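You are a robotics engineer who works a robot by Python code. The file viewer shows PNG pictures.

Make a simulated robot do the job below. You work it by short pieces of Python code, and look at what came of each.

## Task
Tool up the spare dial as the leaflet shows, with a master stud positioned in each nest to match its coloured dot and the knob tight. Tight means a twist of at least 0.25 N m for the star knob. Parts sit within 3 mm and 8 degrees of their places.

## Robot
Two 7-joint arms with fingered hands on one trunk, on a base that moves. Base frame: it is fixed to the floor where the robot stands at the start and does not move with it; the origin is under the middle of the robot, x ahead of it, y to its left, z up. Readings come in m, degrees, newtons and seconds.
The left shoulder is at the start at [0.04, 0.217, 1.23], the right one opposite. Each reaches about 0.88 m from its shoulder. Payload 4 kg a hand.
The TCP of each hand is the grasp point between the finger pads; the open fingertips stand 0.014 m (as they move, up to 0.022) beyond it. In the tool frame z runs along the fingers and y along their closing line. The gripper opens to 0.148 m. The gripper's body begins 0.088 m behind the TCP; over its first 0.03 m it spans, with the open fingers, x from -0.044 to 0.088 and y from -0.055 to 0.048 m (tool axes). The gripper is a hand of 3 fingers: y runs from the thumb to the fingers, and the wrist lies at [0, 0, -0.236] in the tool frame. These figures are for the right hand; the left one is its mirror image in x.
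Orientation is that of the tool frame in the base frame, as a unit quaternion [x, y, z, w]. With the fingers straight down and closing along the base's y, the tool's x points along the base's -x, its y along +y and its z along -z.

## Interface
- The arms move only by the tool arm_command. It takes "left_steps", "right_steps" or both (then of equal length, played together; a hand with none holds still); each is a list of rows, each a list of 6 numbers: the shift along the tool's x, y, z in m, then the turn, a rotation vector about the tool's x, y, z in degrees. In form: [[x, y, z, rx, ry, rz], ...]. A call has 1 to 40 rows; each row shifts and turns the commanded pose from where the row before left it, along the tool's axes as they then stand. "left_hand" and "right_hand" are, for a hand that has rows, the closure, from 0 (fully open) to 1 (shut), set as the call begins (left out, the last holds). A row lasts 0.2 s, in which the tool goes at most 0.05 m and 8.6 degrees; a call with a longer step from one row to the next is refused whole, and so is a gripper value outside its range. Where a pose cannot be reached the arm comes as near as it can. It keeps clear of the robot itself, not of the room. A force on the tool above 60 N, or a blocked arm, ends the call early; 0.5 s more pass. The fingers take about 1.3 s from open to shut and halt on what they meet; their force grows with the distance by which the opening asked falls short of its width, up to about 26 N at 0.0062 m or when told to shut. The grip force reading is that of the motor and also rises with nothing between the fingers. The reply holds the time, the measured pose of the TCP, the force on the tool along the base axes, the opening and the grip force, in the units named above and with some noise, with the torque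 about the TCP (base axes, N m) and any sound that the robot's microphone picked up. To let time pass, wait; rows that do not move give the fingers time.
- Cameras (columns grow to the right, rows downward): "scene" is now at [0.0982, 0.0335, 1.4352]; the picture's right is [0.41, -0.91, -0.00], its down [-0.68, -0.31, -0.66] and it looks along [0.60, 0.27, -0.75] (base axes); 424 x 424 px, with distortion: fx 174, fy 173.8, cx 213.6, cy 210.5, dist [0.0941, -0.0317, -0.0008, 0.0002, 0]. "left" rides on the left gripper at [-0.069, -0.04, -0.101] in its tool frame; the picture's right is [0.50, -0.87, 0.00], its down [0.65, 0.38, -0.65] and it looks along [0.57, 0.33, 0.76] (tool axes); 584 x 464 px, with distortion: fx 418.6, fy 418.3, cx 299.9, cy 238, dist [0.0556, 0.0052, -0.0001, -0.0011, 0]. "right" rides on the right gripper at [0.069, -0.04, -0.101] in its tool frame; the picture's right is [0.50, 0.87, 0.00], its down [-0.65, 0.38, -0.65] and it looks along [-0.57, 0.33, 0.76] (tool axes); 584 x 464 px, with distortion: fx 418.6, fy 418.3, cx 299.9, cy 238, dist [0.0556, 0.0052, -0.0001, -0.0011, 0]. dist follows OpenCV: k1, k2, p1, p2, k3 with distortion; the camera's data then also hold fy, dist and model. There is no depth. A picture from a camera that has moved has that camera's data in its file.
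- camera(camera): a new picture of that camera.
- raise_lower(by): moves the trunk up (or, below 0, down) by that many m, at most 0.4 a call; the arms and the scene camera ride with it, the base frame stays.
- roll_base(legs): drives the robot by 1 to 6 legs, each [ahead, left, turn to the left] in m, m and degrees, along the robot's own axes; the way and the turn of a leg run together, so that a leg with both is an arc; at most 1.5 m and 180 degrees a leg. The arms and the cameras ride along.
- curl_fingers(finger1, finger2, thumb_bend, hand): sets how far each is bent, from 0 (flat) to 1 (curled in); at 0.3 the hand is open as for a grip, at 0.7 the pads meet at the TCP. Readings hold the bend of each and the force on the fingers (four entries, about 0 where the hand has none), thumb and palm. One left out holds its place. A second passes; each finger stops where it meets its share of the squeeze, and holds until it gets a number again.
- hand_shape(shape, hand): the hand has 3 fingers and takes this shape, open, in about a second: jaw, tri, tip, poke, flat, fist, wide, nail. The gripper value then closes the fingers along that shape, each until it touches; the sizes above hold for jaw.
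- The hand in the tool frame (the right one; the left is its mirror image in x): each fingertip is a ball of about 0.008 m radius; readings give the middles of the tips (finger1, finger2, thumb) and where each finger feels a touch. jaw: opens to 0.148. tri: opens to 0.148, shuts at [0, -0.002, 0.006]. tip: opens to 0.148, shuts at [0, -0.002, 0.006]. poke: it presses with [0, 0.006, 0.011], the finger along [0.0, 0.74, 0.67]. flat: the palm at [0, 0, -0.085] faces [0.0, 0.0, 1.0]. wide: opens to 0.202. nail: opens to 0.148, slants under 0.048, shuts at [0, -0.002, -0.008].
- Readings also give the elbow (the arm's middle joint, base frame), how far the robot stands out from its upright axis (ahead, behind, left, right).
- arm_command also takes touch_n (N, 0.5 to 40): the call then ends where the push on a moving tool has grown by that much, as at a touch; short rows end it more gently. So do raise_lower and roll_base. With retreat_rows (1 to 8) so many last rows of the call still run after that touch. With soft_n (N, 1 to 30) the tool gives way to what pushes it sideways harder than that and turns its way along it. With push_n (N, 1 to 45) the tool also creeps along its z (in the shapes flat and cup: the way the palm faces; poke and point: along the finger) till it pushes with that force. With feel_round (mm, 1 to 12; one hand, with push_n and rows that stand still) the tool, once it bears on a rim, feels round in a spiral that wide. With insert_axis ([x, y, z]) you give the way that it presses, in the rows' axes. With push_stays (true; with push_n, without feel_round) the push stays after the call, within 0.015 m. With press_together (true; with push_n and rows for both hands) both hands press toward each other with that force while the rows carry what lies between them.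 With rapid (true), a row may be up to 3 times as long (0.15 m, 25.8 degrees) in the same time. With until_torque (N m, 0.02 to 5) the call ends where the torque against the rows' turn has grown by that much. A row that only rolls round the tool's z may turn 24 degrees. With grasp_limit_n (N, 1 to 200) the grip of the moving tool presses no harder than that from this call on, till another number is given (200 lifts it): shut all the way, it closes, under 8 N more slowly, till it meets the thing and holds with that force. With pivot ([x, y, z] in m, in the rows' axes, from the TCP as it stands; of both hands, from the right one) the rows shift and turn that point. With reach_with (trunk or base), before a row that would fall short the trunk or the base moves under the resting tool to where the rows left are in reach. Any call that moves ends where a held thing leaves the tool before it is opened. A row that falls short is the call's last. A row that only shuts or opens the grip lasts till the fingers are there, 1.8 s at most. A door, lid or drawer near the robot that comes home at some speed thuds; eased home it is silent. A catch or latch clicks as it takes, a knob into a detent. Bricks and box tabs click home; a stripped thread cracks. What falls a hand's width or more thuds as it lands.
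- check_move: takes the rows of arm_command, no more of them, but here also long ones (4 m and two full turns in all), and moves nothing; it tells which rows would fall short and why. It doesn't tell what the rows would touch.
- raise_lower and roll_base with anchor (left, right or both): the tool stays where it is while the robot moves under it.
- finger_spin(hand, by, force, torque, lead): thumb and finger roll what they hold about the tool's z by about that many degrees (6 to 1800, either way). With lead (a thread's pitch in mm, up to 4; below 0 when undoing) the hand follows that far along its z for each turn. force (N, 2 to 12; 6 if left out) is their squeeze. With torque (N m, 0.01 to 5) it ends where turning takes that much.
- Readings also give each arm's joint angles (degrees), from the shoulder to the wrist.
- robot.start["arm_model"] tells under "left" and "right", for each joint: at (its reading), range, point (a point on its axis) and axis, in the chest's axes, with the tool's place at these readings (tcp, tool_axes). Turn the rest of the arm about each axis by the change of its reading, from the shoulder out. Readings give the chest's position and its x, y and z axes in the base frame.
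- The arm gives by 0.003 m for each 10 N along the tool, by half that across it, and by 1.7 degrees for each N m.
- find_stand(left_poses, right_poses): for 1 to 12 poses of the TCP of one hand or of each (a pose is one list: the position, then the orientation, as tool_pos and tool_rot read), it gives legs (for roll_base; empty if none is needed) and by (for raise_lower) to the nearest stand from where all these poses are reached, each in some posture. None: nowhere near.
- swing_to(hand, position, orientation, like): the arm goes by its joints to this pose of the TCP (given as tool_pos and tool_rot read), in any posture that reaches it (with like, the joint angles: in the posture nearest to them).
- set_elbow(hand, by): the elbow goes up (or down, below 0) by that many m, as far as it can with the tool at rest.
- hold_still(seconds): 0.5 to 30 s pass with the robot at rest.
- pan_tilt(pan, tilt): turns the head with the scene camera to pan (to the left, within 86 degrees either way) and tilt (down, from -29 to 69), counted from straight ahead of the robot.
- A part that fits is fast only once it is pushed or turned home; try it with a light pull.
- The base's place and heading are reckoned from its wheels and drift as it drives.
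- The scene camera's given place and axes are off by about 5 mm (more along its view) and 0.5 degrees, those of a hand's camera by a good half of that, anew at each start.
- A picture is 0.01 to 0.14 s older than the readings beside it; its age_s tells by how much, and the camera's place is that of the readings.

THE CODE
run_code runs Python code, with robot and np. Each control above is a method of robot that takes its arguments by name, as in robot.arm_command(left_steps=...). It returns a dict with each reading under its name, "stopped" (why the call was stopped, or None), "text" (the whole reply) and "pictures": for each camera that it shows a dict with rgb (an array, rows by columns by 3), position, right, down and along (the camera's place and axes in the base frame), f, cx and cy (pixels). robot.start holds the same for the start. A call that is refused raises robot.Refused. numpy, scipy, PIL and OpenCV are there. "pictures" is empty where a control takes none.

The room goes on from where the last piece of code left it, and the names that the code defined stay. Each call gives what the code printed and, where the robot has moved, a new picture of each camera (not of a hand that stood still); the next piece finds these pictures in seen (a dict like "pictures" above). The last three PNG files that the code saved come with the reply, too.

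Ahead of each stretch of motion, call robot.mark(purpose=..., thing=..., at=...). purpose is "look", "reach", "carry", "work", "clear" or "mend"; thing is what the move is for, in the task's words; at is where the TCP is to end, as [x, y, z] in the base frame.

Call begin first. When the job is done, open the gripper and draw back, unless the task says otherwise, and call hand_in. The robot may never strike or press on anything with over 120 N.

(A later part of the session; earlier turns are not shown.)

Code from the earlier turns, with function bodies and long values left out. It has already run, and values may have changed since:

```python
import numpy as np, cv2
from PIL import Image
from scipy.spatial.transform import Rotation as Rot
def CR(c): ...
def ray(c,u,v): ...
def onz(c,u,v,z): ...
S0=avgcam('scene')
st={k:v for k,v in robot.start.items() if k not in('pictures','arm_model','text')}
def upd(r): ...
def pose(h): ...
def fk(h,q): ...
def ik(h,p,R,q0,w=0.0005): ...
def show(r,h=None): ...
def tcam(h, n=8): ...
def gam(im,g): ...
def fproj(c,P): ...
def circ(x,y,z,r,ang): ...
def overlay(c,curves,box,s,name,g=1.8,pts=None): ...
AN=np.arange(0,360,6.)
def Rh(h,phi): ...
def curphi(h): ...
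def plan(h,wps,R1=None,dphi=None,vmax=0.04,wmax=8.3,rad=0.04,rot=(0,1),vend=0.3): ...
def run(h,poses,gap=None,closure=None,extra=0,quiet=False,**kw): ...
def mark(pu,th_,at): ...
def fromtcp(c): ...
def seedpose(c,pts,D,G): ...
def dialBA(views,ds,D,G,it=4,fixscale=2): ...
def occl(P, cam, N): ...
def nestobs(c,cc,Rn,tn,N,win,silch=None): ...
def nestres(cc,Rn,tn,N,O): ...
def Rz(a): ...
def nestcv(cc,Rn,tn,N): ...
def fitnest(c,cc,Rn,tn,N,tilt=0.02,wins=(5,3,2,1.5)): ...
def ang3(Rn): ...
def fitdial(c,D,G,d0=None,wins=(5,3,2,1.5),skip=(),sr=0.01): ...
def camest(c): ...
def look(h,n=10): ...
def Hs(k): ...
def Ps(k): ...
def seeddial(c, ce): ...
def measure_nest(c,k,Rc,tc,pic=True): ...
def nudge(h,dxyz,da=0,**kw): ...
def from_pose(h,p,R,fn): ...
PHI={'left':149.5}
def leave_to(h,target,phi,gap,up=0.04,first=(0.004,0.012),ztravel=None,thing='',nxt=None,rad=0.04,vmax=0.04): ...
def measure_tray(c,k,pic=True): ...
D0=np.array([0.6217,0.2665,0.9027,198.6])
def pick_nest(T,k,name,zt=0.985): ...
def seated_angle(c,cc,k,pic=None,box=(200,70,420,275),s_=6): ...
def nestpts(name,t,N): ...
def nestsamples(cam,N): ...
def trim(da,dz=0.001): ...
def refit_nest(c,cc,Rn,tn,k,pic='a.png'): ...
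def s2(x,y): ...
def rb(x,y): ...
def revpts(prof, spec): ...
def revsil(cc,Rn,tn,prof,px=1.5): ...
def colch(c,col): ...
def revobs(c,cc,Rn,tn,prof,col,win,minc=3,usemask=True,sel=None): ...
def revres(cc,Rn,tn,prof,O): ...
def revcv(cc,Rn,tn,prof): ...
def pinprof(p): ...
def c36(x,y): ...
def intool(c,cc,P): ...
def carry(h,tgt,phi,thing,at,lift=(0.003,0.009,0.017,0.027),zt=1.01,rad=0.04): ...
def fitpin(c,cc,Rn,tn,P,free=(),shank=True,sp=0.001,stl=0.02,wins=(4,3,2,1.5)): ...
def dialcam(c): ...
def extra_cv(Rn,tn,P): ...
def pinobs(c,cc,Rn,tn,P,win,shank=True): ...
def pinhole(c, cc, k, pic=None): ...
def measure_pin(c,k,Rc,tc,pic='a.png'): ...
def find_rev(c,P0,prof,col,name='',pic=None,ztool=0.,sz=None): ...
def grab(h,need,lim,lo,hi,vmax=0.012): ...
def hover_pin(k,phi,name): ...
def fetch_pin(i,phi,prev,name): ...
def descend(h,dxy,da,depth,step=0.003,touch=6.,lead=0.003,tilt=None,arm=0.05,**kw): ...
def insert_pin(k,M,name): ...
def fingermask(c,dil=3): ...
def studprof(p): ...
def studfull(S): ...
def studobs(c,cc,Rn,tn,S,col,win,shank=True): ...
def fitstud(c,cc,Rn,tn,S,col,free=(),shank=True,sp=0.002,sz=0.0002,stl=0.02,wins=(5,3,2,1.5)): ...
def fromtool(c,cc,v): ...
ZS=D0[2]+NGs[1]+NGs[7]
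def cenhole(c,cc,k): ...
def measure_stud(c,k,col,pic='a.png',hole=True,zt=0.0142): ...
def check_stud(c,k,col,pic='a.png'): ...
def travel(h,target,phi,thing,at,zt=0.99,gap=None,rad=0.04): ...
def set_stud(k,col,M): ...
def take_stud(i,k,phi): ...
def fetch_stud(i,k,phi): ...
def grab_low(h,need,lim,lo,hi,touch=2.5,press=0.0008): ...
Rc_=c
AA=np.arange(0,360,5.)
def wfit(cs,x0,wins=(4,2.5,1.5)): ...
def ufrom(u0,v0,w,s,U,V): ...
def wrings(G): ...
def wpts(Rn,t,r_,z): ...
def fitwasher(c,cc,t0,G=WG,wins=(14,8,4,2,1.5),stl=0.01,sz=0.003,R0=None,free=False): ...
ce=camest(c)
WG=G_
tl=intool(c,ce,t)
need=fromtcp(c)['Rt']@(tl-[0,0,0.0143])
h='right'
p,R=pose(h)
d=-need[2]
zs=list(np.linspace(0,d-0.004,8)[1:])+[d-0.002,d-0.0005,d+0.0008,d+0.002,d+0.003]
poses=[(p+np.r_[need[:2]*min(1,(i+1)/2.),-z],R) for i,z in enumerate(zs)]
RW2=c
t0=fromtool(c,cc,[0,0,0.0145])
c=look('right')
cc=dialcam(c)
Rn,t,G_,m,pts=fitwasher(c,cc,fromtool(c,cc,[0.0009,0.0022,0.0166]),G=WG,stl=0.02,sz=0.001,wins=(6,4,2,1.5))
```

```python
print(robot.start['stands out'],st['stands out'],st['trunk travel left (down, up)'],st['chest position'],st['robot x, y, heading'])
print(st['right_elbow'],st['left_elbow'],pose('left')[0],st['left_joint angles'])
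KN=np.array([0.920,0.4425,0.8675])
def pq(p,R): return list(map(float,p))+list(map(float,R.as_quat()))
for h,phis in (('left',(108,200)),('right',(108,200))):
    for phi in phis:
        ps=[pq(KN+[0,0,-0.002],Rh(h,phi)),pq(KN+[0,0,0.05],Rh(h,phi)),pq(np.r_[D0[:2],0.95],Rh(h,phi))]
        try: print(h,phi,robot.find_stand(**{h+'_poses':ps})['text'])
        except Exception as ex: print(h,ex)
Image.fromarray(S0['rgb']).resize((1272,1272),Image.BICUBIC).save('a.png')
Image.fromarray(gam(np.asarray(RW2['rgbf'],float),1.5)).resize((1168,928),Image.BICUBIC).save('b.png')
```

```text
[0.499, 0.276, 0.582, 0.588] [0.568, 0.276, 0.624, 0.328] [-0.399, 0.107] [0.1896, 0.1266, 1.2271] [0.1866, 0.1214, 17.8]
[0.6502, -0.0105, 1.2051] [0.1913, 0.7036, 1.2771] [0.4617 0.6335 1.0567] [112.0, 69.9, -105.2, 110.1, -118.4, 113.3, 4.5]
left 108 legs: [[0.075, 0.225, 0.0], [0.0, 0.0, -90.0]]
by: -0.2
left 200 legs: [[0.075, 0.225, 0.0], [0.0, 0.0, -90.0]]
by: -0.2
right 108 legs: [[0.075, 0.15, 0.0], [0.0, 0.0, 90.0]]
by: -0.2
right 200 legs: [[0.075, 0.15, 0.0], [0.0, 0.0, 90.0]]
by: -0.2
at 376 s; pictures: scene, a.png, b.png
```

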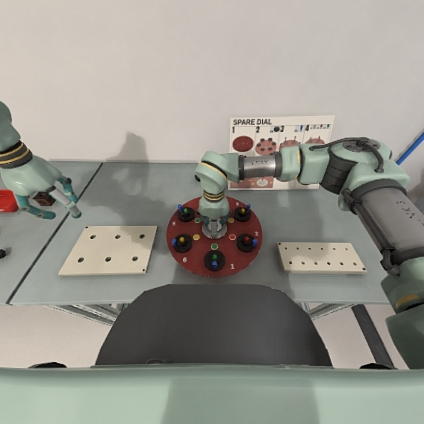

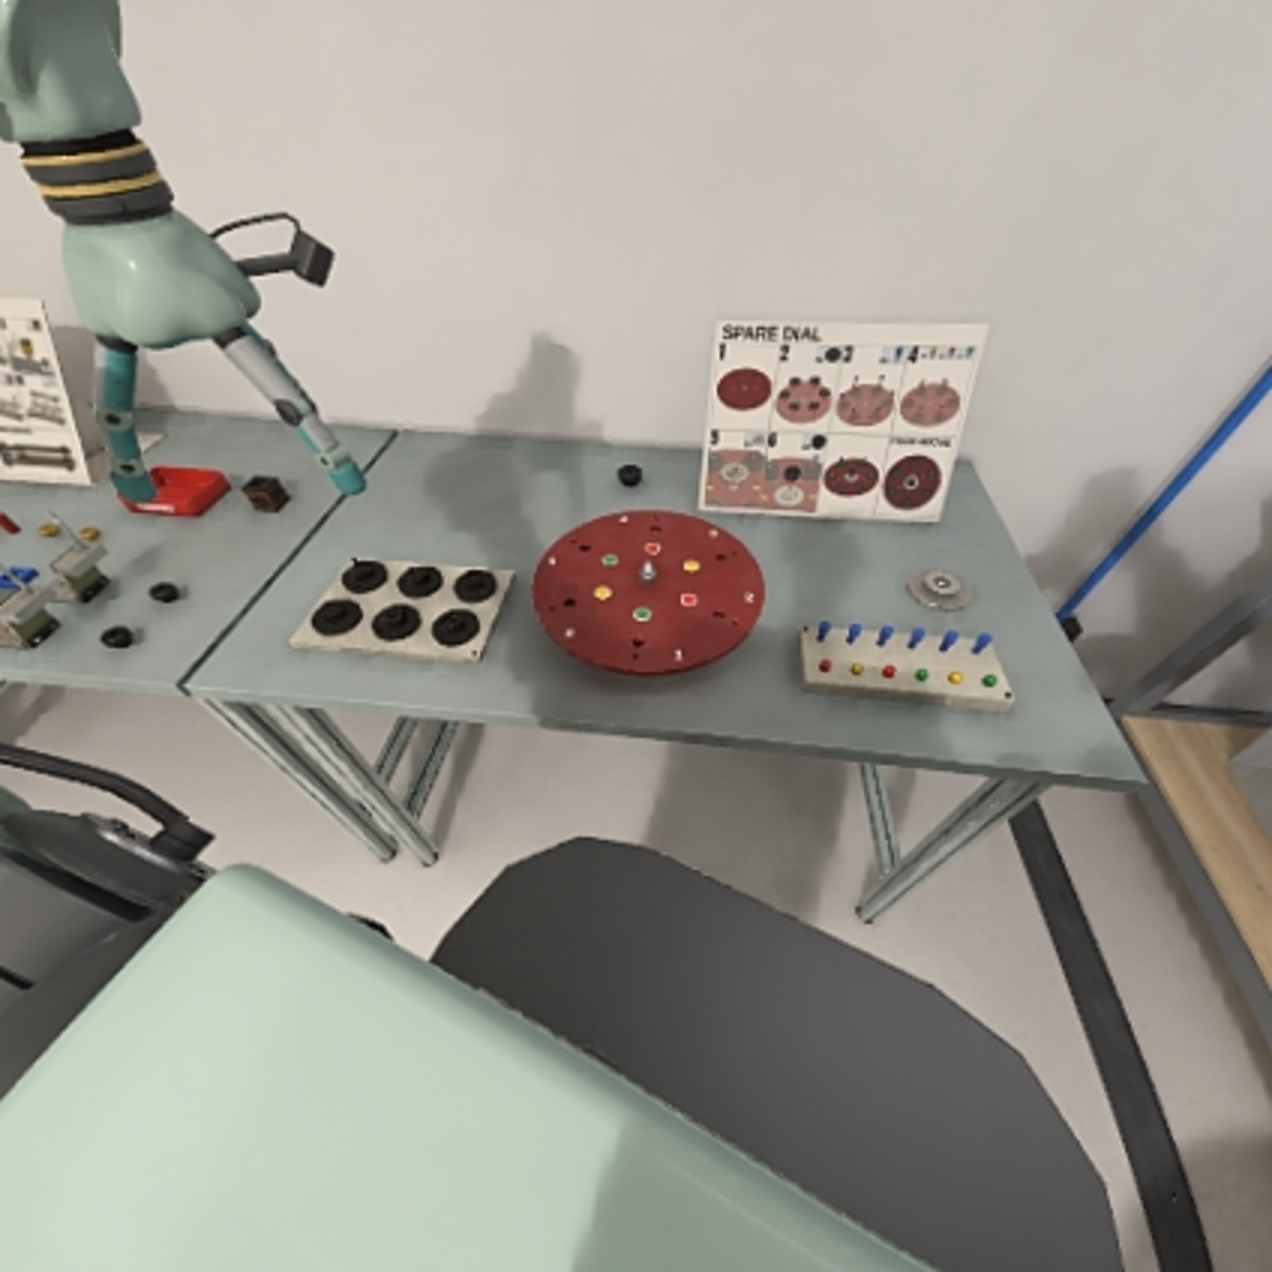

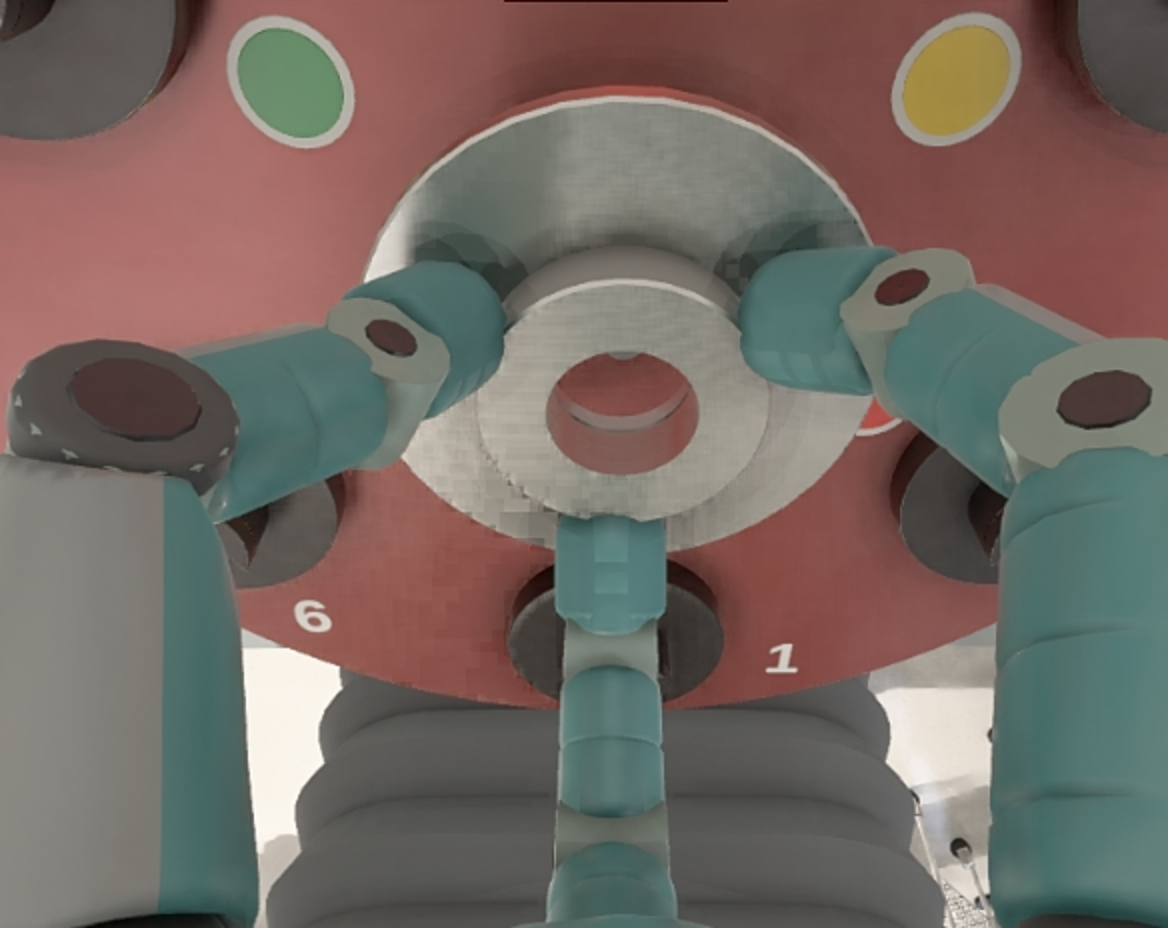

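```python
B0=np.array([0.1866,0.1214]);hd=np.radians(17.8);Rb=np.array([[np.cos(hd),-np.sin(hd)],[np.sin(hd),np.cos(hd)]])
al=lambda P:(np.asarray(P)[:2]-B0)@Rb
for u,v in ((430,862),(388,860),(865,918)): print('leg',al(onz(S0,u/3,v/3,0.0)))
print('wheel (start frame)',onz(S0,375/3,925/3,0.12),onz(S0,375/3,925/3,0.2))
for u,v in ((190,690),(1140,778)): print('edge',al(onz(S0,u/3,v/3,0.843)))
cc2=dialcam(RW2)
for u,v in ((268,900),(296,820),(320,735),(945,890),(918,820),(888,735)):
    o,d=ray(cc2,u/2,v/2);o2=al(o);d2=d[:2]@Rb;s=-(o2@d2)/(d2@d2);print('tangent',(o2+s*d2),np.linalg.norm(o2+s*d2),'z',o[2]+s*d[2])
Sn=seen['scene']
for z in (0.75,0.85,0.95,1.0,1.05):
    print(z,[al(onz(Sn,u,v,z)).round(3).tolist() for u,v in ((213,284),(170,285),(143,291),(122,312),(106,338),(96,364),(260,285),(284,291),(305,312),(321,340),(331,365))])
```

```text
leg [0.2992 0.5399]
leg [0.2945 0.6485]
leg [ 0.2936 -0.554 ]
wheel (start frame) [0.1392 0.691  0.12  ] [0.1367 0.651  0.2   ]
edge [0.2419 0.5825]
edge [ 0.2483 -0.5974]
dial fit n 44 med 0.34 cam shift mm [0.7 0.2 2.7] rot [ 0.   -0.17 -0.1 ] sd [0.1  0.07 0.04]
tangent [0.0668 0.1839] 0.1956128730462932 z 0.8718152821801199
tangent [0.0653 0.1822] 0.19351194255754403 z 0.8271696093873977
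tangent [0.0657 0.1827] 0.19412000740798685 z 0.7721403849502588
tangent [ 0.0745 -0.1817] 0.1963369457179672 z 0.8687881508193587
tangent [ 0.0726 -0.1796] 0.19376290907536237 z 0.8293671035572954
tangent [ 0.071  -0.1779] 0.19159583090888593 z 0.7734779807703626
0.75 [[0.315, 0.007], [0.312, 0.166], [0.293, 0.259], [0.229, 0.309], [0.162, 0.333], [0.104, 0.337], [0.313, -0.167], [0.295, -0.249], [0.232, -0.3], [0.16, -0.323], [0.104, -0.328]]
0.85 [[0.284, 0.007], [0.281, 0.142], [0.265, 0.222], [0.211, 0.265], [0.153, 0.285], [0.104, 0.288], [0.283, -0.142], [0.267, -0.212], [0.213, -0.255], [0.152, -0.274], [0.104, -0.279]]
0.95 [[0.253, 0.007], [0.251, 0.119], [0.237, 0.184], [0.193, 0.22], [0.145, 0.237], [0.104, 0.239], [0.252, -0.116], [0.239, -0.174], [0.195, -0.211], [0.144, -0.226], [0.104, -0.23]]
1.0 [[0.237, 0.006], [0.236, 0.107], [0.223, 0.166], [0.183, 0.198], [0.141, 0.213], [0.104, 0.215], [0.237, -0.104], [0.225, -0.156], [0.185, -0.188], [0.14, -0.202], [0.104, -0.205]]
1.05 [[0.222, 0.006], [0.22, 0.095], [0.21, 0.147], [0.174, 0.176], [0.137, 0.189], [0.104, 0.191], [0.221, -0.091], [0.211, -0.137], [0.176, -0.166], [0.135, -0.178], [0.104, -0.181]]
at 376 s; pictures: none, as the robot has not moved
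```

```python
names=[k for k,v in globals().items() if isinstance(v,dict) and 'rgb' in v and k not in ('v','c','cc','ce','cw','c_','Sn')]
for nm in names:
    c_=globals()[nm]
    if c_['rgb'].shape[0]!=464: continue
    P=np.r_[B0,0.8];q=(P-np.asarray(c_['position']))@CR(c_)
    if q[2]>0 and abs(q[0]/q[2])<1.2 and abs(q[1]/q[2])<1.0: print(nm,al(c_['position']).round(3),round(c_['position'][2],3),fproj(c_,P)[0].round())
Image.fromarray(gam(np.asarray(Rc_['rgbf'],float),1.8)).resize((1168,928),Image.BICUBIC).save('a.png')
Image.fromarray(gam(np.asarray(c['rgbf'],float),1.8)).resize((1168,928),Image.BICUBIC).save('b.png')
```

```text
L0 [0.301 0.227] 1.302 [ 722. -105.]
Lc [ 0.42  -0.179] 1.026 [758. 310.]
Rc_ [ 0.479 -0.102] 1.076 [210. 383.]
RW [ 0.633 -0.44 ] 0.995 [-63. 513.]
RW2 [0.542 0.01 ] 1.066 [302. 417.]
cc2 [0.544 0.011] 1.073 [303. 414.]
at 376 s; pictures: a.png, b.png
```

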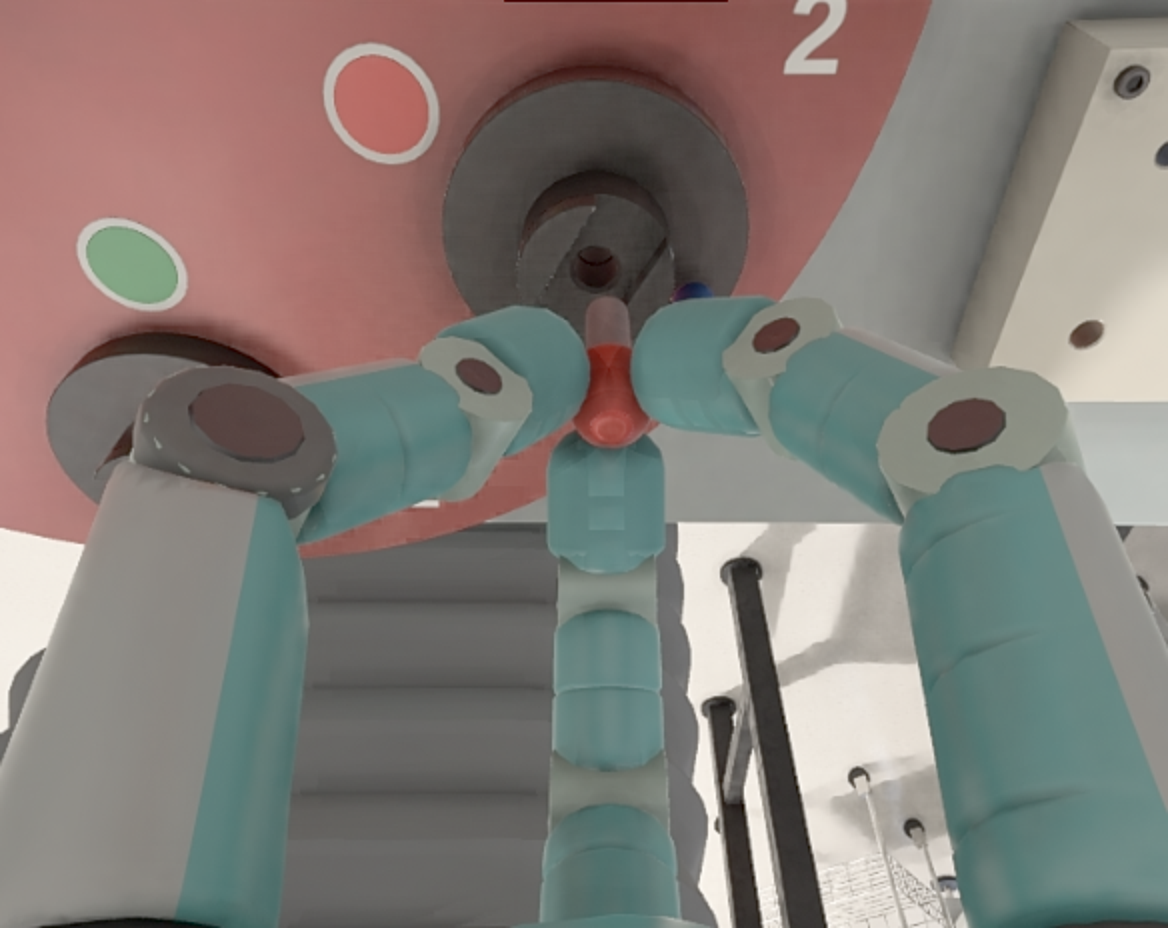

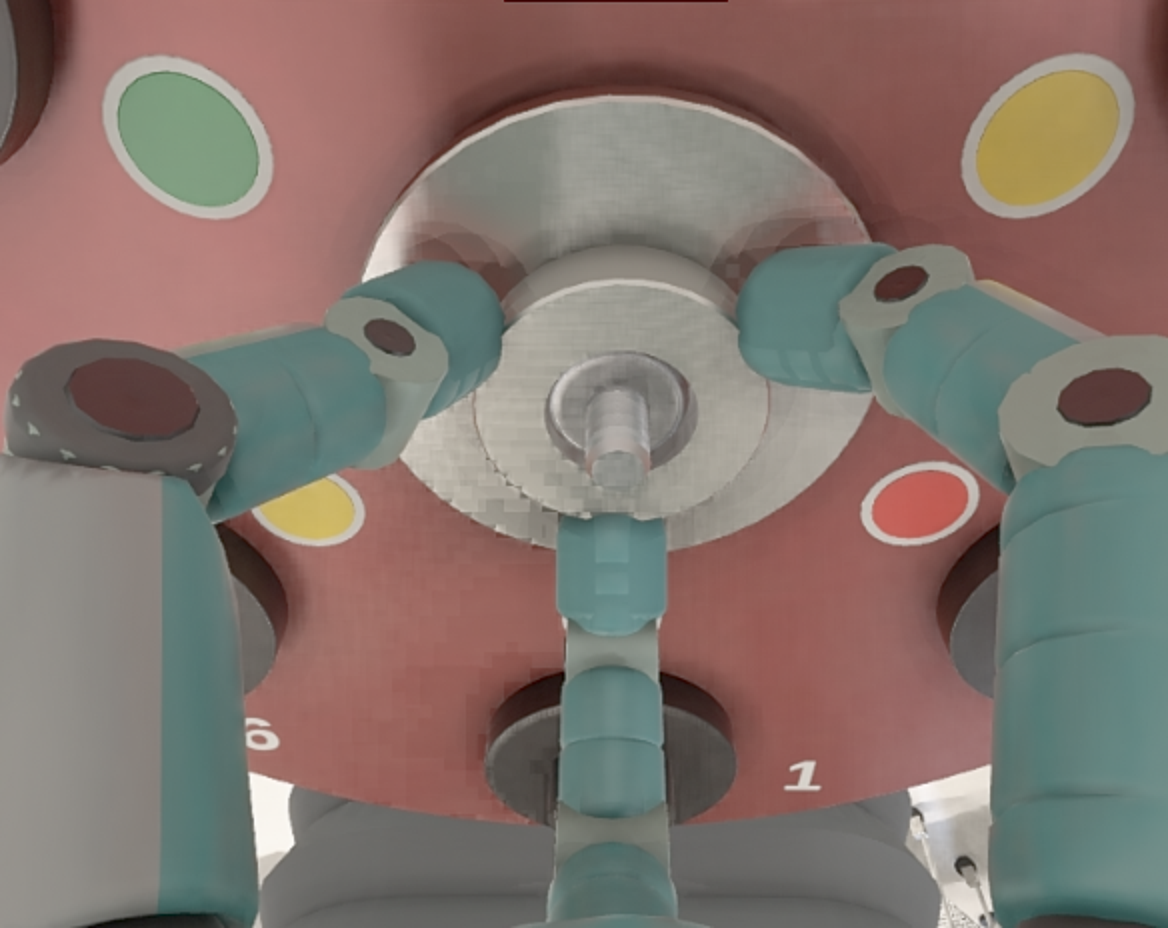

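```python
def shifted(c0,tp):
    d=dict(c0);d['position']=np.asarray(c0['position'])+np.array(tp)-c0['tp'];return d
cR=camest(Rc_)
views=[('centre L',cc2,[(268/2,900/2),(296/2,820/2)]),('centre R',cc2,[(945/2,890/2),(918/2,820/2)]),
('st2 R',cR,[(690/2,660/2),(698/2,750/2),(713/2,905/2)]),('st2 L',cR,[(9/2,700/2)]),
('rack R',shifted(cR,[0.5942,-0.005,0.9006]),[(246,305),(243,360),(238,420)]),
('st6 L',shifted(cR,[0.5279,0.3478,0.9756]),[(254,305),(250,360),(245,430)])]
L=[]
for nm,cv_,uvs in views:
    for u,v in uvs:
        o,d=ray(cv_,u,v);o2=al(o);d2=d[:2]@Rb;s=-(o2@d2)/(d2@d2);P=o2+s*d2
        s2=(0.12-o2[0])/d2[0]
        print(nm,'normal az %.1f support %.4f'%(np.degrees(np.arctan2(P[1],P[0])),np.linalg.norm(P)),'z %.3f'%(o[2]+s2*d[2]))
# creases on the flat front from two heights
for nm,cv_,uvs in (('Rc_',cR,[(215,600/2),(215,688/2),(215,794/2)]),('RW2',cc2,[(255,712/2),(255,795/2),(255,893/2)]),('now',cc,[(255,905/2)])):
    for a_ in (0.12,0.15,0.18,0.21):
        zs=[]
        for u,v in uvs:
            o,d=ray(cv_,u,v);o2=al(o);d2=d[:2]@Rb;s=(a_-o2[0])/d2[0];zs.append(round(o[2]+s*d[2],4))
        print(nm,a_,zs)
```

```text
centre L normal az 70.0 support 0.1956 z 0.894
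centre L normal az 70.3 support 0.1935 z 0.855
centre R normal az -67.7 support 0.1963 z 0.889
centre R normal az -68.0 support 0.1938 z 0.854
st2 R normal az -81.5 support 0.1711 z 0.813
st2 R normal az -81.6 support 0.1705 z 0.864
st2 R normal az -81.6 support 0.1702 z 0.933
st2 L normal az 52.3 support 0.2128 z 0.837
rack R normal az -98.4 support 0.1771 z 0.746
rack R normal az -97.7 support 0.1820 z 0.805
rack R normal az -97.4 support 0.1844 z 0.856
st6 L normal az 83.0 support 0.1709 z 0.783
st6 L normal az 83.3 support 0.1685 z 0.851
st6 L normal az 83.7 support 0.1659 z 0.918
Rc_ 0.12 [np.float64(0.7739), np.float64(0.8311), np.float64(0.887)]
Rc_ 0.15 [np.float64(0.7994), np.float64(0.8519), np.float64(0.9031)]
Rc_ 0.18 [np.float64(0.825), np.float64(0.8727), np.float64(0.9193)]
Rc_ 0.21 [np.float64(0.8506), np.float64(0.8935), np.float64(0.9354)]
RW2 0.12 [np.float64(0.7917), np.float64(0.8424), np.float64(0.8923)]
RW2 0.15 [np.float64(0.8116), np.float64(0.8588), np.float64(0.9051)]
RW2 0.18 [np.float64(0.8316), np.float64(0.8751), np.float64(0.9179)]
RW2 0.21 [np.float64(0.8515), np.float64(0.8915), np.float64(0.9308)]
now 0.12 [np.float64(0.8554)]
now 0.15 [np.float64(0.8679)]
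now 0.18 [np.float64(0.8804)]
now 0.21 [np.float64(0.8928)]
at 376 s; pictures: none, as the robot has not moved
```

```python
AM=robot.start['arm_model']['right'];print(AM if isinstance(AM,str) else {k:(v if k!='joints' else None) for k,v in AM.items()} if isinstance(AM,dict) else AM)
for u,v in ((741,570),(718,707),(858,778),(912,830)): print('pole foot',al(onz(cR,u/2,v/2,0)))
```

```text
{'at': [117.7, 60.31, -94.72, 110.38, -116.96, 129.56, 95.1], 'range': [[-66.0, 170.0], [-23.0, 147.0], [-147.0, 147.0], [2.0, 144.0], [-164.0, 164.0], [-164.0, 164.0], [-172.0, 172.0]], 'point': [[0.0363, -0.1468, 0.0009], [0.0363, -0.2169, 0.0009], [0.0842, -0.3121, 0.0262], [0.2203, -0.5194, 0.0953], [0.2945, -0.4707, 0.1259], [0.408, -0.3262, 0.1695], [0.4083, -0.3262, 0.1145]], 'axis': [[0.0, -1.0, -0.0003], [0.4676, 0.0003, -0.884], [0.4378, -0.8688, 0.2313], [-0.4028, 0.0405, 0.9144], [0.6011, 0.7651, 0.231], [-0.074, 0.8628, -0.5001], [0.0052, 0.0006, -1.0]], 'slides': [False, False, False, False, False, False, False], 'tcp': [0.4092, -0.3261, -0.0662], 'tool_axes': [[-1.0, 0.0005, -0.0052], [0.0005, 1.0, 0.0006], [0.0052, 0.0006, -1.0]], 'ax': array([[ 0.    , -1.    , -0.0003],
       [ 0.4676,  0.0003, -0.884 ],
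       [ 0.4378, -0.8688,  0.2313],
       [-0.4028,  0.0405,  0.9144],
       [ 0.6011,  0.7651,  0.231 ],
       [-0.074 ,  0.8628, -0.5001],
       [ 0.0052,  0.0006, -1.    ]]), 'pt': array([[ 0.0363, -0.1468,  0.0009],
       [ 0.0363, -0.2169,  0.0009],
       [ 0.0842, -0.3121,  0.0262],
       [ 0.2203, -0.5194,  0.0953],
       [ 0.2945, -0.4707,  0.1259],
       [ 0.408 , -0.3262,  0.1695],
       [ 0.4083, -0.3262,  0.1145]]), 'R': array([[-1.    ,  0.0005,  0.0052],
       [ 0.0005,  1.    ,  0.0006],
       [-0.0052,  0.0006, -1.    ]]), 'rg': array([[ -66.,  170.],
       [ -23.,  147.],
       [-147.,  147.],
       [   2.,  144.],
       [-164.,  164.],
       [-164.,  164.],
       [-172.,  172.]])}
pole foot [-0.6916 -0.3898]
pole foot [-1.1412 -0.3952]
pole foot [-1.4314 -0.7695]
pole foot [-1.6844 -0.9648]
at 376 s; pictures: none, as the robot has not moved
```

```python
AM=robot.start['arm_model'];print(AM.keys())
def ik_at(h,turn,shift,zc,p,R,q0):
    hd_=17.8+turn;Rc=Rot.from_euler('z',hd_,degrees=True);b=B0+Rb@np.array(shift)
    cpos=np.r_[b,zc]+Rc.apply([0.0045,0.004,0])
    q,e=ik(h,Rc.inv().apply(np.array(p)-cpos),Rc.inv()*R,np.array(q0,float))
    return q,e,Rc.apply(fk(h,q)[2])+cpos
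for h,sg in (('right',1),('left',-1)):
  for turn in (55,65,75):
    q=np.array(st[h+'_joint angles']);q[6]=0
    out=[]
    for nm,p in (('post',np.r_[D0[:2],0.95]),('mid',np.r_[0.77,0.35,1.0]),('hover',KN+[0,0,0.04]),('knob',KN+[0,0,-0.003])):
        q,e,el=ik_at(h,sg*turn,(0,0),1.227,p,Rh(h,200 if h=='right' else 110),q)
        print(h,turn,nm,q.round(0),'err %.4f'%e,'elbow',al(el).round(2),round(el[2],2))
```

```text
dict_keys(['left', 'right'])
right 55 post [  90.   88. -101.  142. -129.  100. -164.] err 0.0000 elbow [ 0.52 -0.27] 1.22
right 55 mid [ 138.   76. -147.  114. -122.   94. -172.] err 0.2506 elbow [ 0.54 -0.22] 1.29
right 55 hover [ 110.   61. -147.   77. -107.   54. -172.] err 0.4099 elbow [ 0.56 -0.11] 1.27
right 55 knob [ 103.   58. -147.   73. -103.   47. -172.] err 0.3863 elbow [ 0.56 -0.09] 1.25
right 65 post [  85.  105.  -97.  144. -127.   98. -168.] err 0.0410 elbow [ 0.51 -0.27] 1.23
right 65 mid [  -5.  125.  -32.  117.  -90.   51. -172.] err 0.1404 elbow [ 0.51 -0.15] 1.42
right 65 hover [ -47.  118.   -6.   82.  -90.   38. -172.] err 0.3676 elbow [ 0.56 -0.06] 1.32
right 65 knob [ -59.  116.    2.   78.  -90.   36. -172.] err 0.3493 elbow [ 0.57 -0.05] 1.29
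right 75 post [  69.  122.  -92.  144. -119.   82. -169.] err 0.0868 elbow [ 0.49 -0.25] 1.29
right 75 mid [  12.  129.  -58.  120.  -90.   45. -172.] err 0.1524 elbow [ 0.5  -0.12] 1.44
right 75 hover [ -21.  112.  -36.   86.  -90.   35. -172.] err 0.3594 elbow [ 0.57 -0.04] 1.33
right 75 knob [ -32.  108.  -28.   82.  -90.   33. -172.] err 0.3390 elbow [ 0.58 -0.03] 1.3
left 55 post [ 102.   89. -114.  143. -130.  100.  111.] err 0.0000 elbow [0.52 0.27] 1.22
left 55 mid [ 107.   93. -105.  110. -127.  113.   67.] err 0.0000 elbow [0.51 0.29] 1.22
left 55 hover [  87.   77. -107.   55. -105.   88.   39.] err 0.0000 elbow [0.55 0.2 ] 1.21
left 55 knob [  79.   74. -106.   52.  -99.   81.   39.] err 0.0000 elbow [0.56 0.19] 1.2
left 65 post [  42.  108.  -66.  144. -118.   78.  115.] err 0.0723 elbow [0.52 0.25] 1.3
left 65 mid [  48.  113.  -64.  114. -106.   86.   75.] err 0.0000 elbow [0.5  0.27] 1.32
left 65 hover [  39.   93.  -63.   61. -100.   84.   40.] err 0.0000 elbow [0.56 0.2 ] 1.23
left 65 knob [ 36.  89. -66.  58. -96.  77.  40.] err 0.0000 elbow [0.56 0.18] 1.21
left 75 post [  24.  127.  -75.  144. -107.   43.  119.] err 0.1164 elbow [0.5  0.17] 1.41
left 75 mid [ 37. 130. -76. 115. -86.  60.  73.] err 0.0000 elbow [0.48 0.21] 1.4
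left 75 hover [ 39. 105. -87.  62. -71.  67.  36.] err 0.0000 elbow [0.56 0.15] 1.28
left 75 knob [ 40. 100. -94.  59. -65.  61.  35.] err 0.0000 elbow [0.57 0.14] 1.25
at 376 s; pictures: none, as the robot has not moved
```

```python
for h,sg,phi in (('right',1,450),('left',-1,110)):
  for turn in (30,35,40,45,50):
   for zc in (1.227,1.15):
    q=np.array(st[h+'_joint angles']);q[6]=-70 if h=='right' else 80
    s_=''
    for nm,p in (('post',np.r_[D0[:2],0.94]),('mid',np.r_[0.77,0.35,1.0]),('hover',KN+[0,0,0.04]),('knob',KN+[0,0,-0.003])):
        q,e,el=ik_at(h,sg*turn,(0,0),zc,p,Rh(h,phi),q)
        if nm in('post','knob'): s_+=' %s %s e%.3f el %s'%(nm,q.round(0).astype(int).tolist(),e,np.r_[al(el),el[2]].round(2).tolist())
    print(h,turn,zc,s_)
```

```text
right 30 1.227  post [94, 51, -106, 124, -123, 93, -56] e0.000 el [0.49, -0.27, 1.24] knob [78, 14, -93, 11, -110, 76, -126] e0.265 el [0.48, -0.04, 1.15]
right 30 1.15  post [103, 51, -102, 125, -116, 101, -61] e0.000 el [0.49, -0.27, 1.2] knob [86, 14, -99, 11, -107, 86, -130] e0.219 el [0.48, -0.04, 1.12]
right 35 1.227  post [92, 58, -104, 128, -126, 96, -56] e0.000 el [0.5, -0.27, 1.23] knob [78, 19, -93, 11, -109, 80, -128] e0.193 el [0.49, -0.03, 1.15]
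right 35 1.15  post [104, 58, -102, 129, -117, 103, -60] e0.000 el [0.5, -0.27, 1.2] knob [86, 20, -104, 11, -104, 91, -133] e0.149 el [0.5, -0.03, 1.12]
right 40 1.227  post [93, 65, -106, 132, -126, 95, -53] e0.000 el [0.51, -0.26, 1.23] knob [78, 25, -98, 11, -104, 84, -131] e0.126 el [0.51, -0.02, 1.16]
right 40 1.15  post [107, 65, -105, 132, -117, 103, -58] e0.000 el [0.51, -0.27, 1.2] knob [86, 25, -106, 11, -102, 95, -136] e0.084 el [0.51, -0.02, 1.12]
right 45 1.227  post [96, 72, -109, 135, -127, 95, -52] e0.000 el [0.52, -0.26, 1.23] knob [78, 31, -101, 11, -101, 88, -133] e0.065 el [0.52, -0.01, 1.16]
right 45 1.15  post [113, 72, -112, 136, -117, 103, -57] e0.000 el [0.51, -0.27, 1.2] knob [87, 31, -112, 11, -97, 98, -138] e0.023 el [0.53, -0.01, 1.12]
right 50 1.227  post [94, 80, -108, 138, -129, 97, -52] e0.000 el [0.52, -0.26, 1.23] knob [77, 37, -98, 11, -103, 91, -136] e0.009 el [0.53, 0.0, 1.16]
right 50 1.15  post [106, 81, -102, 139, -121, 110, -60] e0.000 el [0.52, -0.27, 1.17] knob [87, 45, -100, 30, -111, 99, -129] e0.000 el [0.55, -0.05, 1.13]
left 30 1.227  post [95, 51, -107, 125, -123, 92, 109] e0.000 el [0.5, 0.27, 1.24] knob [79, 26, -104, 11, -99, 85, 21] e0.094 el [0.5, 0.12, 1.16]
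left 30 1.15  post [100, 52, -98, 126, -118, 104, 102] e0.000 el [0.49, 0.28, 1.19] knob [86, 27, -105, 11, -105, 97, 16] e0.051 el [0.51, 0.12, 1.12]
left 35 1.227  post [94, 58, -107, 129, -125, 94, 111] e0.000 el [0.51, 0.27, 1.23] knob [78, 32, -104, 11, -98, 89, 19] e0.031 el [0.52, 0.11, 1.16]
left 35 1.15  post [102, 59, -99, 130, -118, 105, 104] e0.000 el [0.5, 0.28, 1.19] knob [87, 37, -101, 22, -110, 100, 20] e0.000 el [0.53, 0.14, 1.13]
left 40 1.227  post [92, 66, -105, 133, -127, 96, 111] e0.000 el [0.51, 0.27, 1.23] knob [77, 45, -96, 27, -107, 90, 27] e0.000 el [0.53, 0.15, 1.16]
left 40 1.15  post [104, 66, -101, 134, -118, 106, 106] e0.000 el [0.51, 0.28, 1.19] knob [88, 50, -102, 38, -110, 97, 29] e0.000 el [0.54, 0.18, 1.14]
left 45 1.227  post [94, 73, -108, 137, -128, 96, 113] e0.000 el [0.52, 0.27, 1.23] knob [79, 56, -102, 39, -102, 86, 34] e0.000 el [0.54, 0.17, 1.18]
left 45 1.15  post [106, 74, -103, 137, -119, 107, 106] e0.000 el [0.52, 0.28, 1.18] knob [91, 60, -106, 46, -108, 95, 34] e0.000 el [0.54, 0.19, 1.15]
left 50 1.227  post [97, 81, -111, 140, -129, 96, 113] e0.000 el [0.52, 0.27, 1.23] knob [80, 65, -106, 46, -99, 82, 37] e0.000 el [0.55, 0.18, 1.19]
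left 50 1.15  post [109, 81, -105, 141, -121, 110, 106] e0.000 el [0.52, 0.28, 1.17] knob [92, 69, -107, 53, -109, 94, 36] e0.000 el [0.55, 0.2, 1.15]
at 376 s; pictures: none, as the robot has not moved
```

```python
h='right';p,R=pose(h)
tg=np.r_[B0+Rb@np.array([0.45,-0.05]),1.05]
mark('clear','flanged washer',tg)
r=run(h,[(p+[0,0.0004,-0.0006],R)],gap=0.058,quiet=True);print(r['stopped'],r['right_force'],r.get('heard'))
r=run(h,[(p+[0,0.0004,0],R)],quiet=True) if False else r
p,R=pose(h)
poses=[(p+[0,0,z],R) for z in (0.004,0.014)]
poses+=from_pose(h,*poses[-1],lambda:plan(h,[[p[0],p[1],1.0],tg],R,rad=0.04))
r=run(h,poses,extra=1)
c=look('right');RW3=c;cc=dialcam(c)
Rn,t,G_,m,pts=fitwasher(c,cc,np.r_[D0[:2],0.907],G=WG,stl=0.02,sz=0.002,wins=(6,4,2,1.5))
print(t,m,'tilt',np.degrees(Rn[:2,2]),'off',(t[:2]-D0[:2])*1000)
u,v=fproj(cc,t)[0].astype(int)
overlay(cc,[wpts(Rn,t,r_,z) for r_,z,_ in wrings(G_)]+[circ(*D0[:2],0.933,0.005,AA)],(max(0,u-110),max(0,v-90),u+110,v+100),5,'a.png',g=1.4,pts=pts)
```

```text
None [-0.7, -0.2, -0.4] None
t 379.9 stopped None
right p [0.6298 0.2111 1.0525] yaw/tilt [168.4  -0.    0.1] F [0.8, -0.7, 0.3] M [-0.01, 0.01, 0.01] gap 0.0592 gf 0.0 ff [0.0, 0.0, 0.0, 0.1, 0.1, 0.0] q [101.2, 22.3, -93.5, 106.1, -113.8, 106.3, -10.7]
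  + right joints allow a turn about the tool's z of : [210.0, -160.0]
dial fit n 111 med 0.16 cam shift mm [1.7 1.5 0.8] rot [0.04 0.01 0.02] sd [0.18 0.16 0.08]
[0.6226 0.2669 0.9077] 0.1804285603301168 tilt [ 0.9322 -0.32  ] off [0.8537 0.4003]
at 380 s; pictures: scene, right, a.png
```

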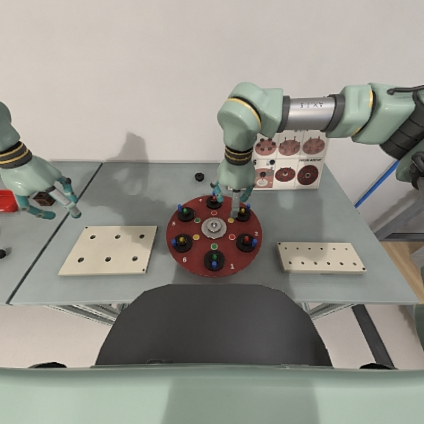

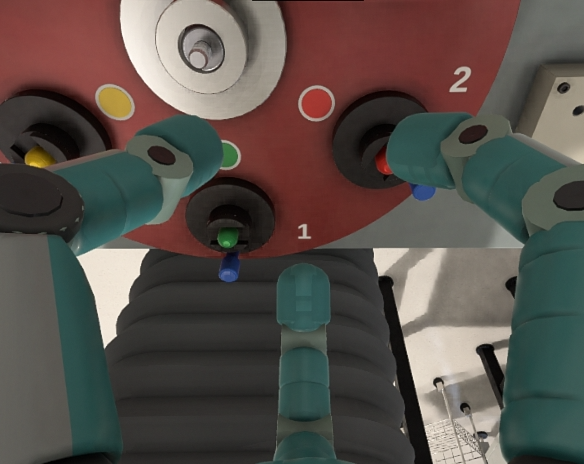

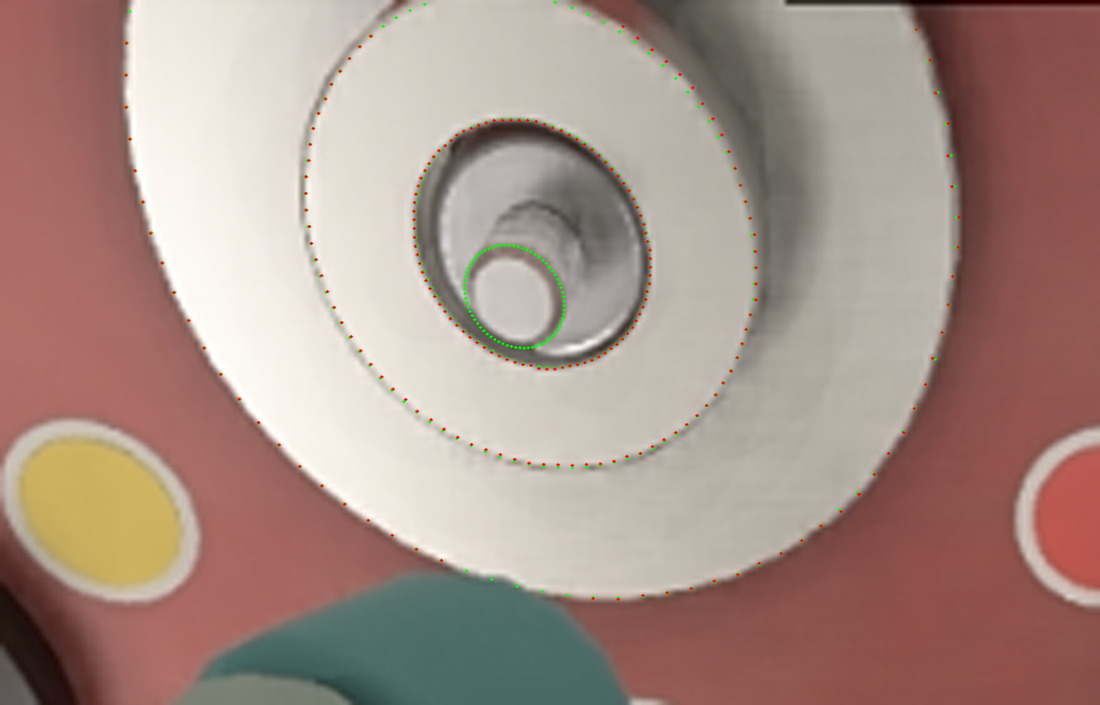

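```python
SB=look('scene') if False else tcam('scene',6)
mark('reach','star knob',KN)
r=robot.roll_base(legs=[[0,0,-45]]);upd(r);print(r['text'][:1500])
r=robot.pan_tilt(pan=45,tilt=50);upd(r)
PHI['left']-=45;PHI['right']-=45
print(st['robot x, y, heading'],pose('left')[0],curphi('left'),pose('right')[0])
```

```text
t: 386.5
left_tool_pos: [0.6775, 0.4326, 1.0566]
left_tool_rot: [-0.649, 0.761, 0.001, -0.002]
left_force: [-0.4, 0.4, 0.1]
left_moment: [-0.03, 0.05, 0.0]
left_finger_gap: 0.051
left_gripper_force: 0.0
left_shape: jaw
left_bend: [0.56, 0.56, 0.56]
left_finger forces: [0.0, 0.0, 0.0, 0.0, 0.1, 0.0]
left_fingertips: [[-0.0289, 0.016, 0.0056], [0.0296, 0.0164, 0.0056], [-0.0003, -0.0332, 0.0053]]
left_joint angles: [112.0, 70.0, -105.2, 109.9, -118.4, 113.2, 4.3]
left_elbow: [0.4689, 0.6268, 1.2784]
right_tool_pos: [0.6153, -0.0171, 1.0511]
right_tool_rot: [0.937, -0.349, 0.0, 0.0]
right_force: [0.4, 0.5, 0.4]
right_moment: [-0.02, 0.05, -0.03]
right_finger_gap: 0.0592
right_gripper_force: 0.0
right_shape: jaw
right_bend: [0.54, 0.54, 0.54]
right_finger forces: [0.1, 0.0, 0.0, 0.1, 0.1, 0.0]
right_fingertips: [[0.0325, 0.0196, 0.0062], [-0.0313, 0.0187, 0.0056], [-0.0008, -0.0376, 0.0061]]
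right_joint angles: [101.2, 22.3, -93.5, 106.1, -113.8, 106.4, -10.8]
right_elbow: [0.4973, -0.2742, 1.2963]
the trunk leant on something, up to 23 N
trunk travel left (down, up): [-0.399, 0.107]
robot x, y, heading: [0.1868, 0.1258, -11.4]
stands out: [0.559, 0.276, 0.622, 0.384]
chest position: [0.1903, 0.1234, 1.2278]
chest axes: [[0.981, -0.194, -0.0044], [0.194, 0.981, -0.0009], [0.0045, 0.0001, 1.0]]
head pan, tilt: [-0.1, 50.0]
stops so far: 1
stopped in leg 1: the robot was blocked (trunk on something outside, ahead, 0.84 m up); the commanded pose is now the measured one
[0.1869, 0.1258, -11.3] [0.6759 0.4325 1.0576] 50.81547910893668 [ 0.615  -0.0168  1.0511]
at 388 s; pictures: scene, right, left
```

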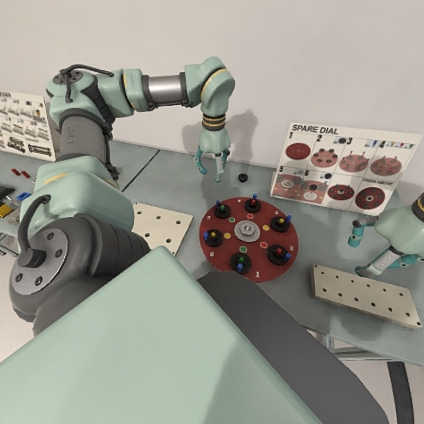

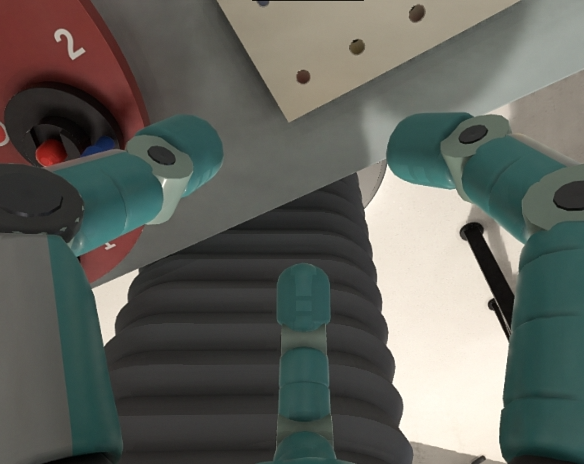

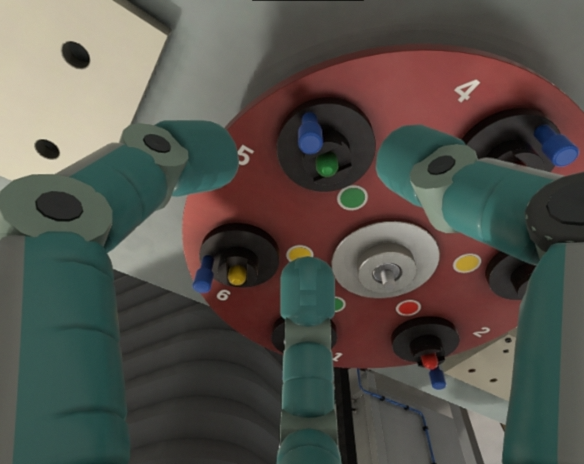

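```python
print(PHI,curphi('left'),curphi('right'))
PHI['left']=curphi('left');PHI['right']=378.6-29.2
c=look('left');LB=c
cc=dialcam(c)
Rn,t,G_,m,pts=fitwasher(c,cc,np.r_[D0[:2],0.9075],G=WG,stl=0.02,sz=0.002,wins=(6,4,2,1.5));print('washer',t,m,np.degrees(Rn[:2,2]))
cv_=[wpts(Rn,t,r_,z) for r_,z,_ in wrings(G_)]+[circ(*D0[:2],D0[2],0.18,np.arange(0,360,2.))]
for k in range(1,7): cv_+=[circ(*Hs(k),ZS+0.008,0.0068,AN[::3]),circ(*Ps(k),0.943,0.005,AN[::3])]
overlay(cc,cv_,(150,30,584,400),3,'a.png',g=1.3)
```

```text
{'left': 35, 'right': 333.6} 50.81547910893668 -10.755929730327317
dial fit n 109 med 0.21 cam shift mm [-4.6  9.4  1.2] rot [-0.08  0.24  0.9 ] sd [0.2  0.18 0.13]
washer [0.6223 0.267  0.9075] 0.20896154380822296 [0.568  1.1572]
at 388 s; pictures: a.png
```

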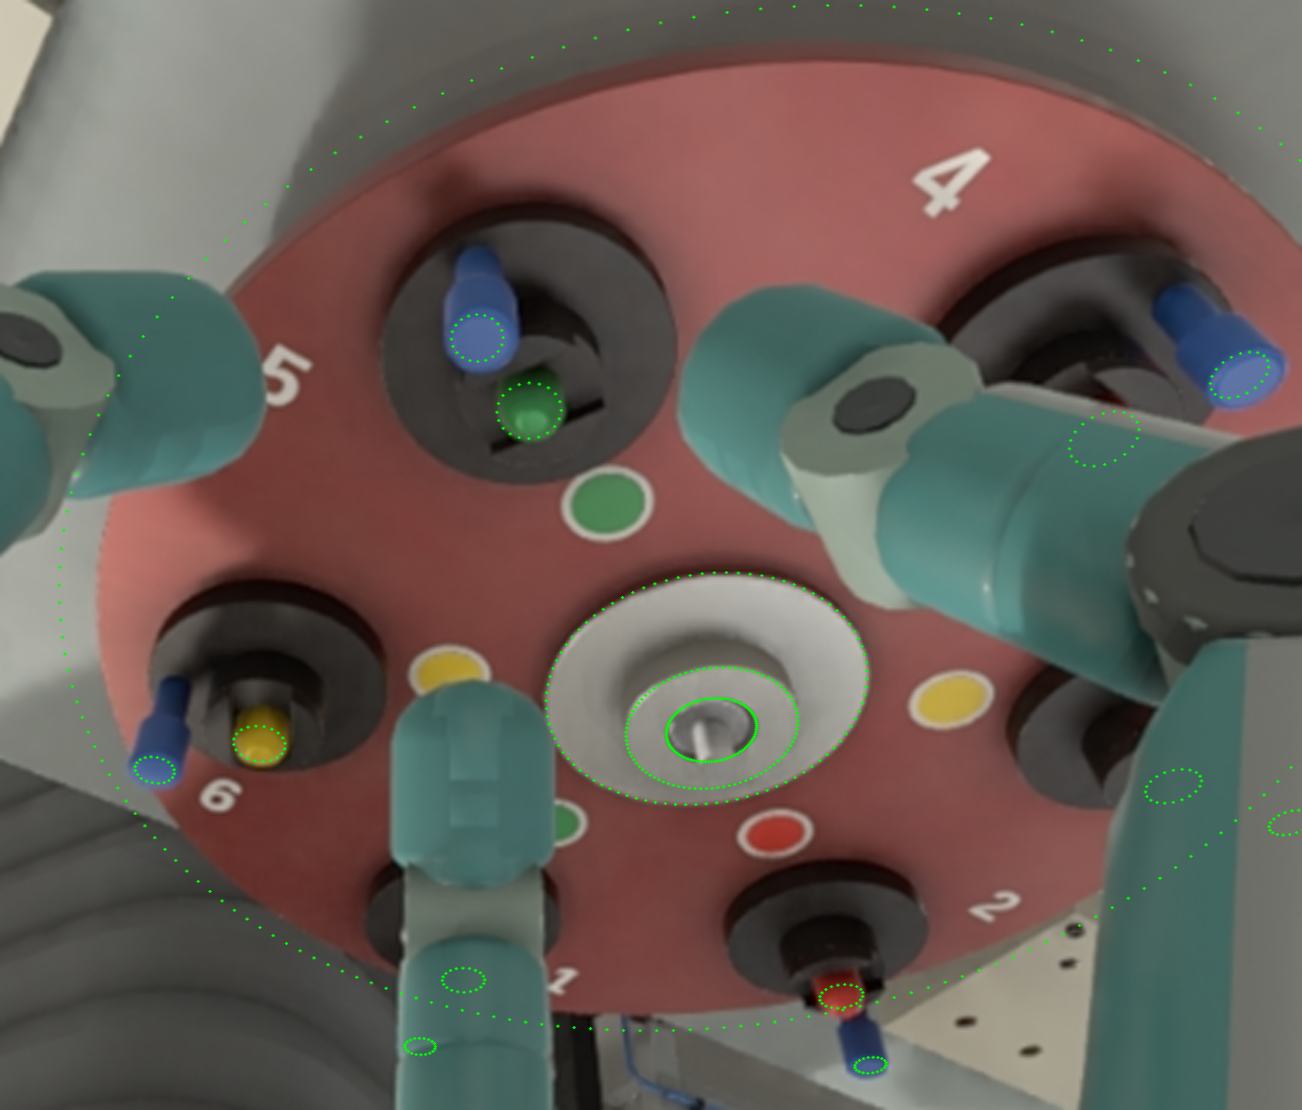

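```python
mark('mend','stand for the star knob, clear of the bench edge',pose('left')[0])
r=robot.roll_base(legs=[[-0.026,-0.015,0],[0,0,-29]],anchor='left');upd(r)
print(r['stopped']);print('\n'.join(l for l in r['text'].split('\n') if not l.startswith('right_') ))
```

```text
None
t: 393.6
left_tool_pos: [0.6804, 0.4235, 1.0564]
left_tool_rot: [-0.645, 0.764, 0.001, -0.002]
left_force: [0.3, -1.3, 1.5]
left_moment: [0.02, -0.02, 0.02]
left_finger_gap: 0.051
left_gripper_force: 0.0
left_shape: jaw
left_bend: [0.56, 0.56, 0.56]
left_finger forces: [0.0, 0.0, 0.0, 0.1, 0.0, 0.1]
left_fingertips: [[-0.0289, 0.016, 0.0056], [0.0296, 0.0164, 0.0056], [-0.0003, -0.0332, 0.0053]]
left_joint angles: [112.6, 113.3, -89.4, 116.9, -148.9, 148.7, -25.6]
left_elbow: [0.4737, 0.5851, 1.186]
trunk travel left (down, up): [-0.4, 0.106]
robot x, y, heading: [0.1601, 0.1107, -40.6]
stands out: [0.558, 0.276, 0.688, 0.384]
chest position: [0.1591, 0.1117, 1.2285]
chest axes: [[0.7558, -0.6548, -0.0029], [0.6548, 0.7558, -0.002], [0.0034, -0.0004, 1.0]]
head pan, tilt: [45.0, 50.0]
stops so far: 1
at 394 s; pictures: scene, right, left
```

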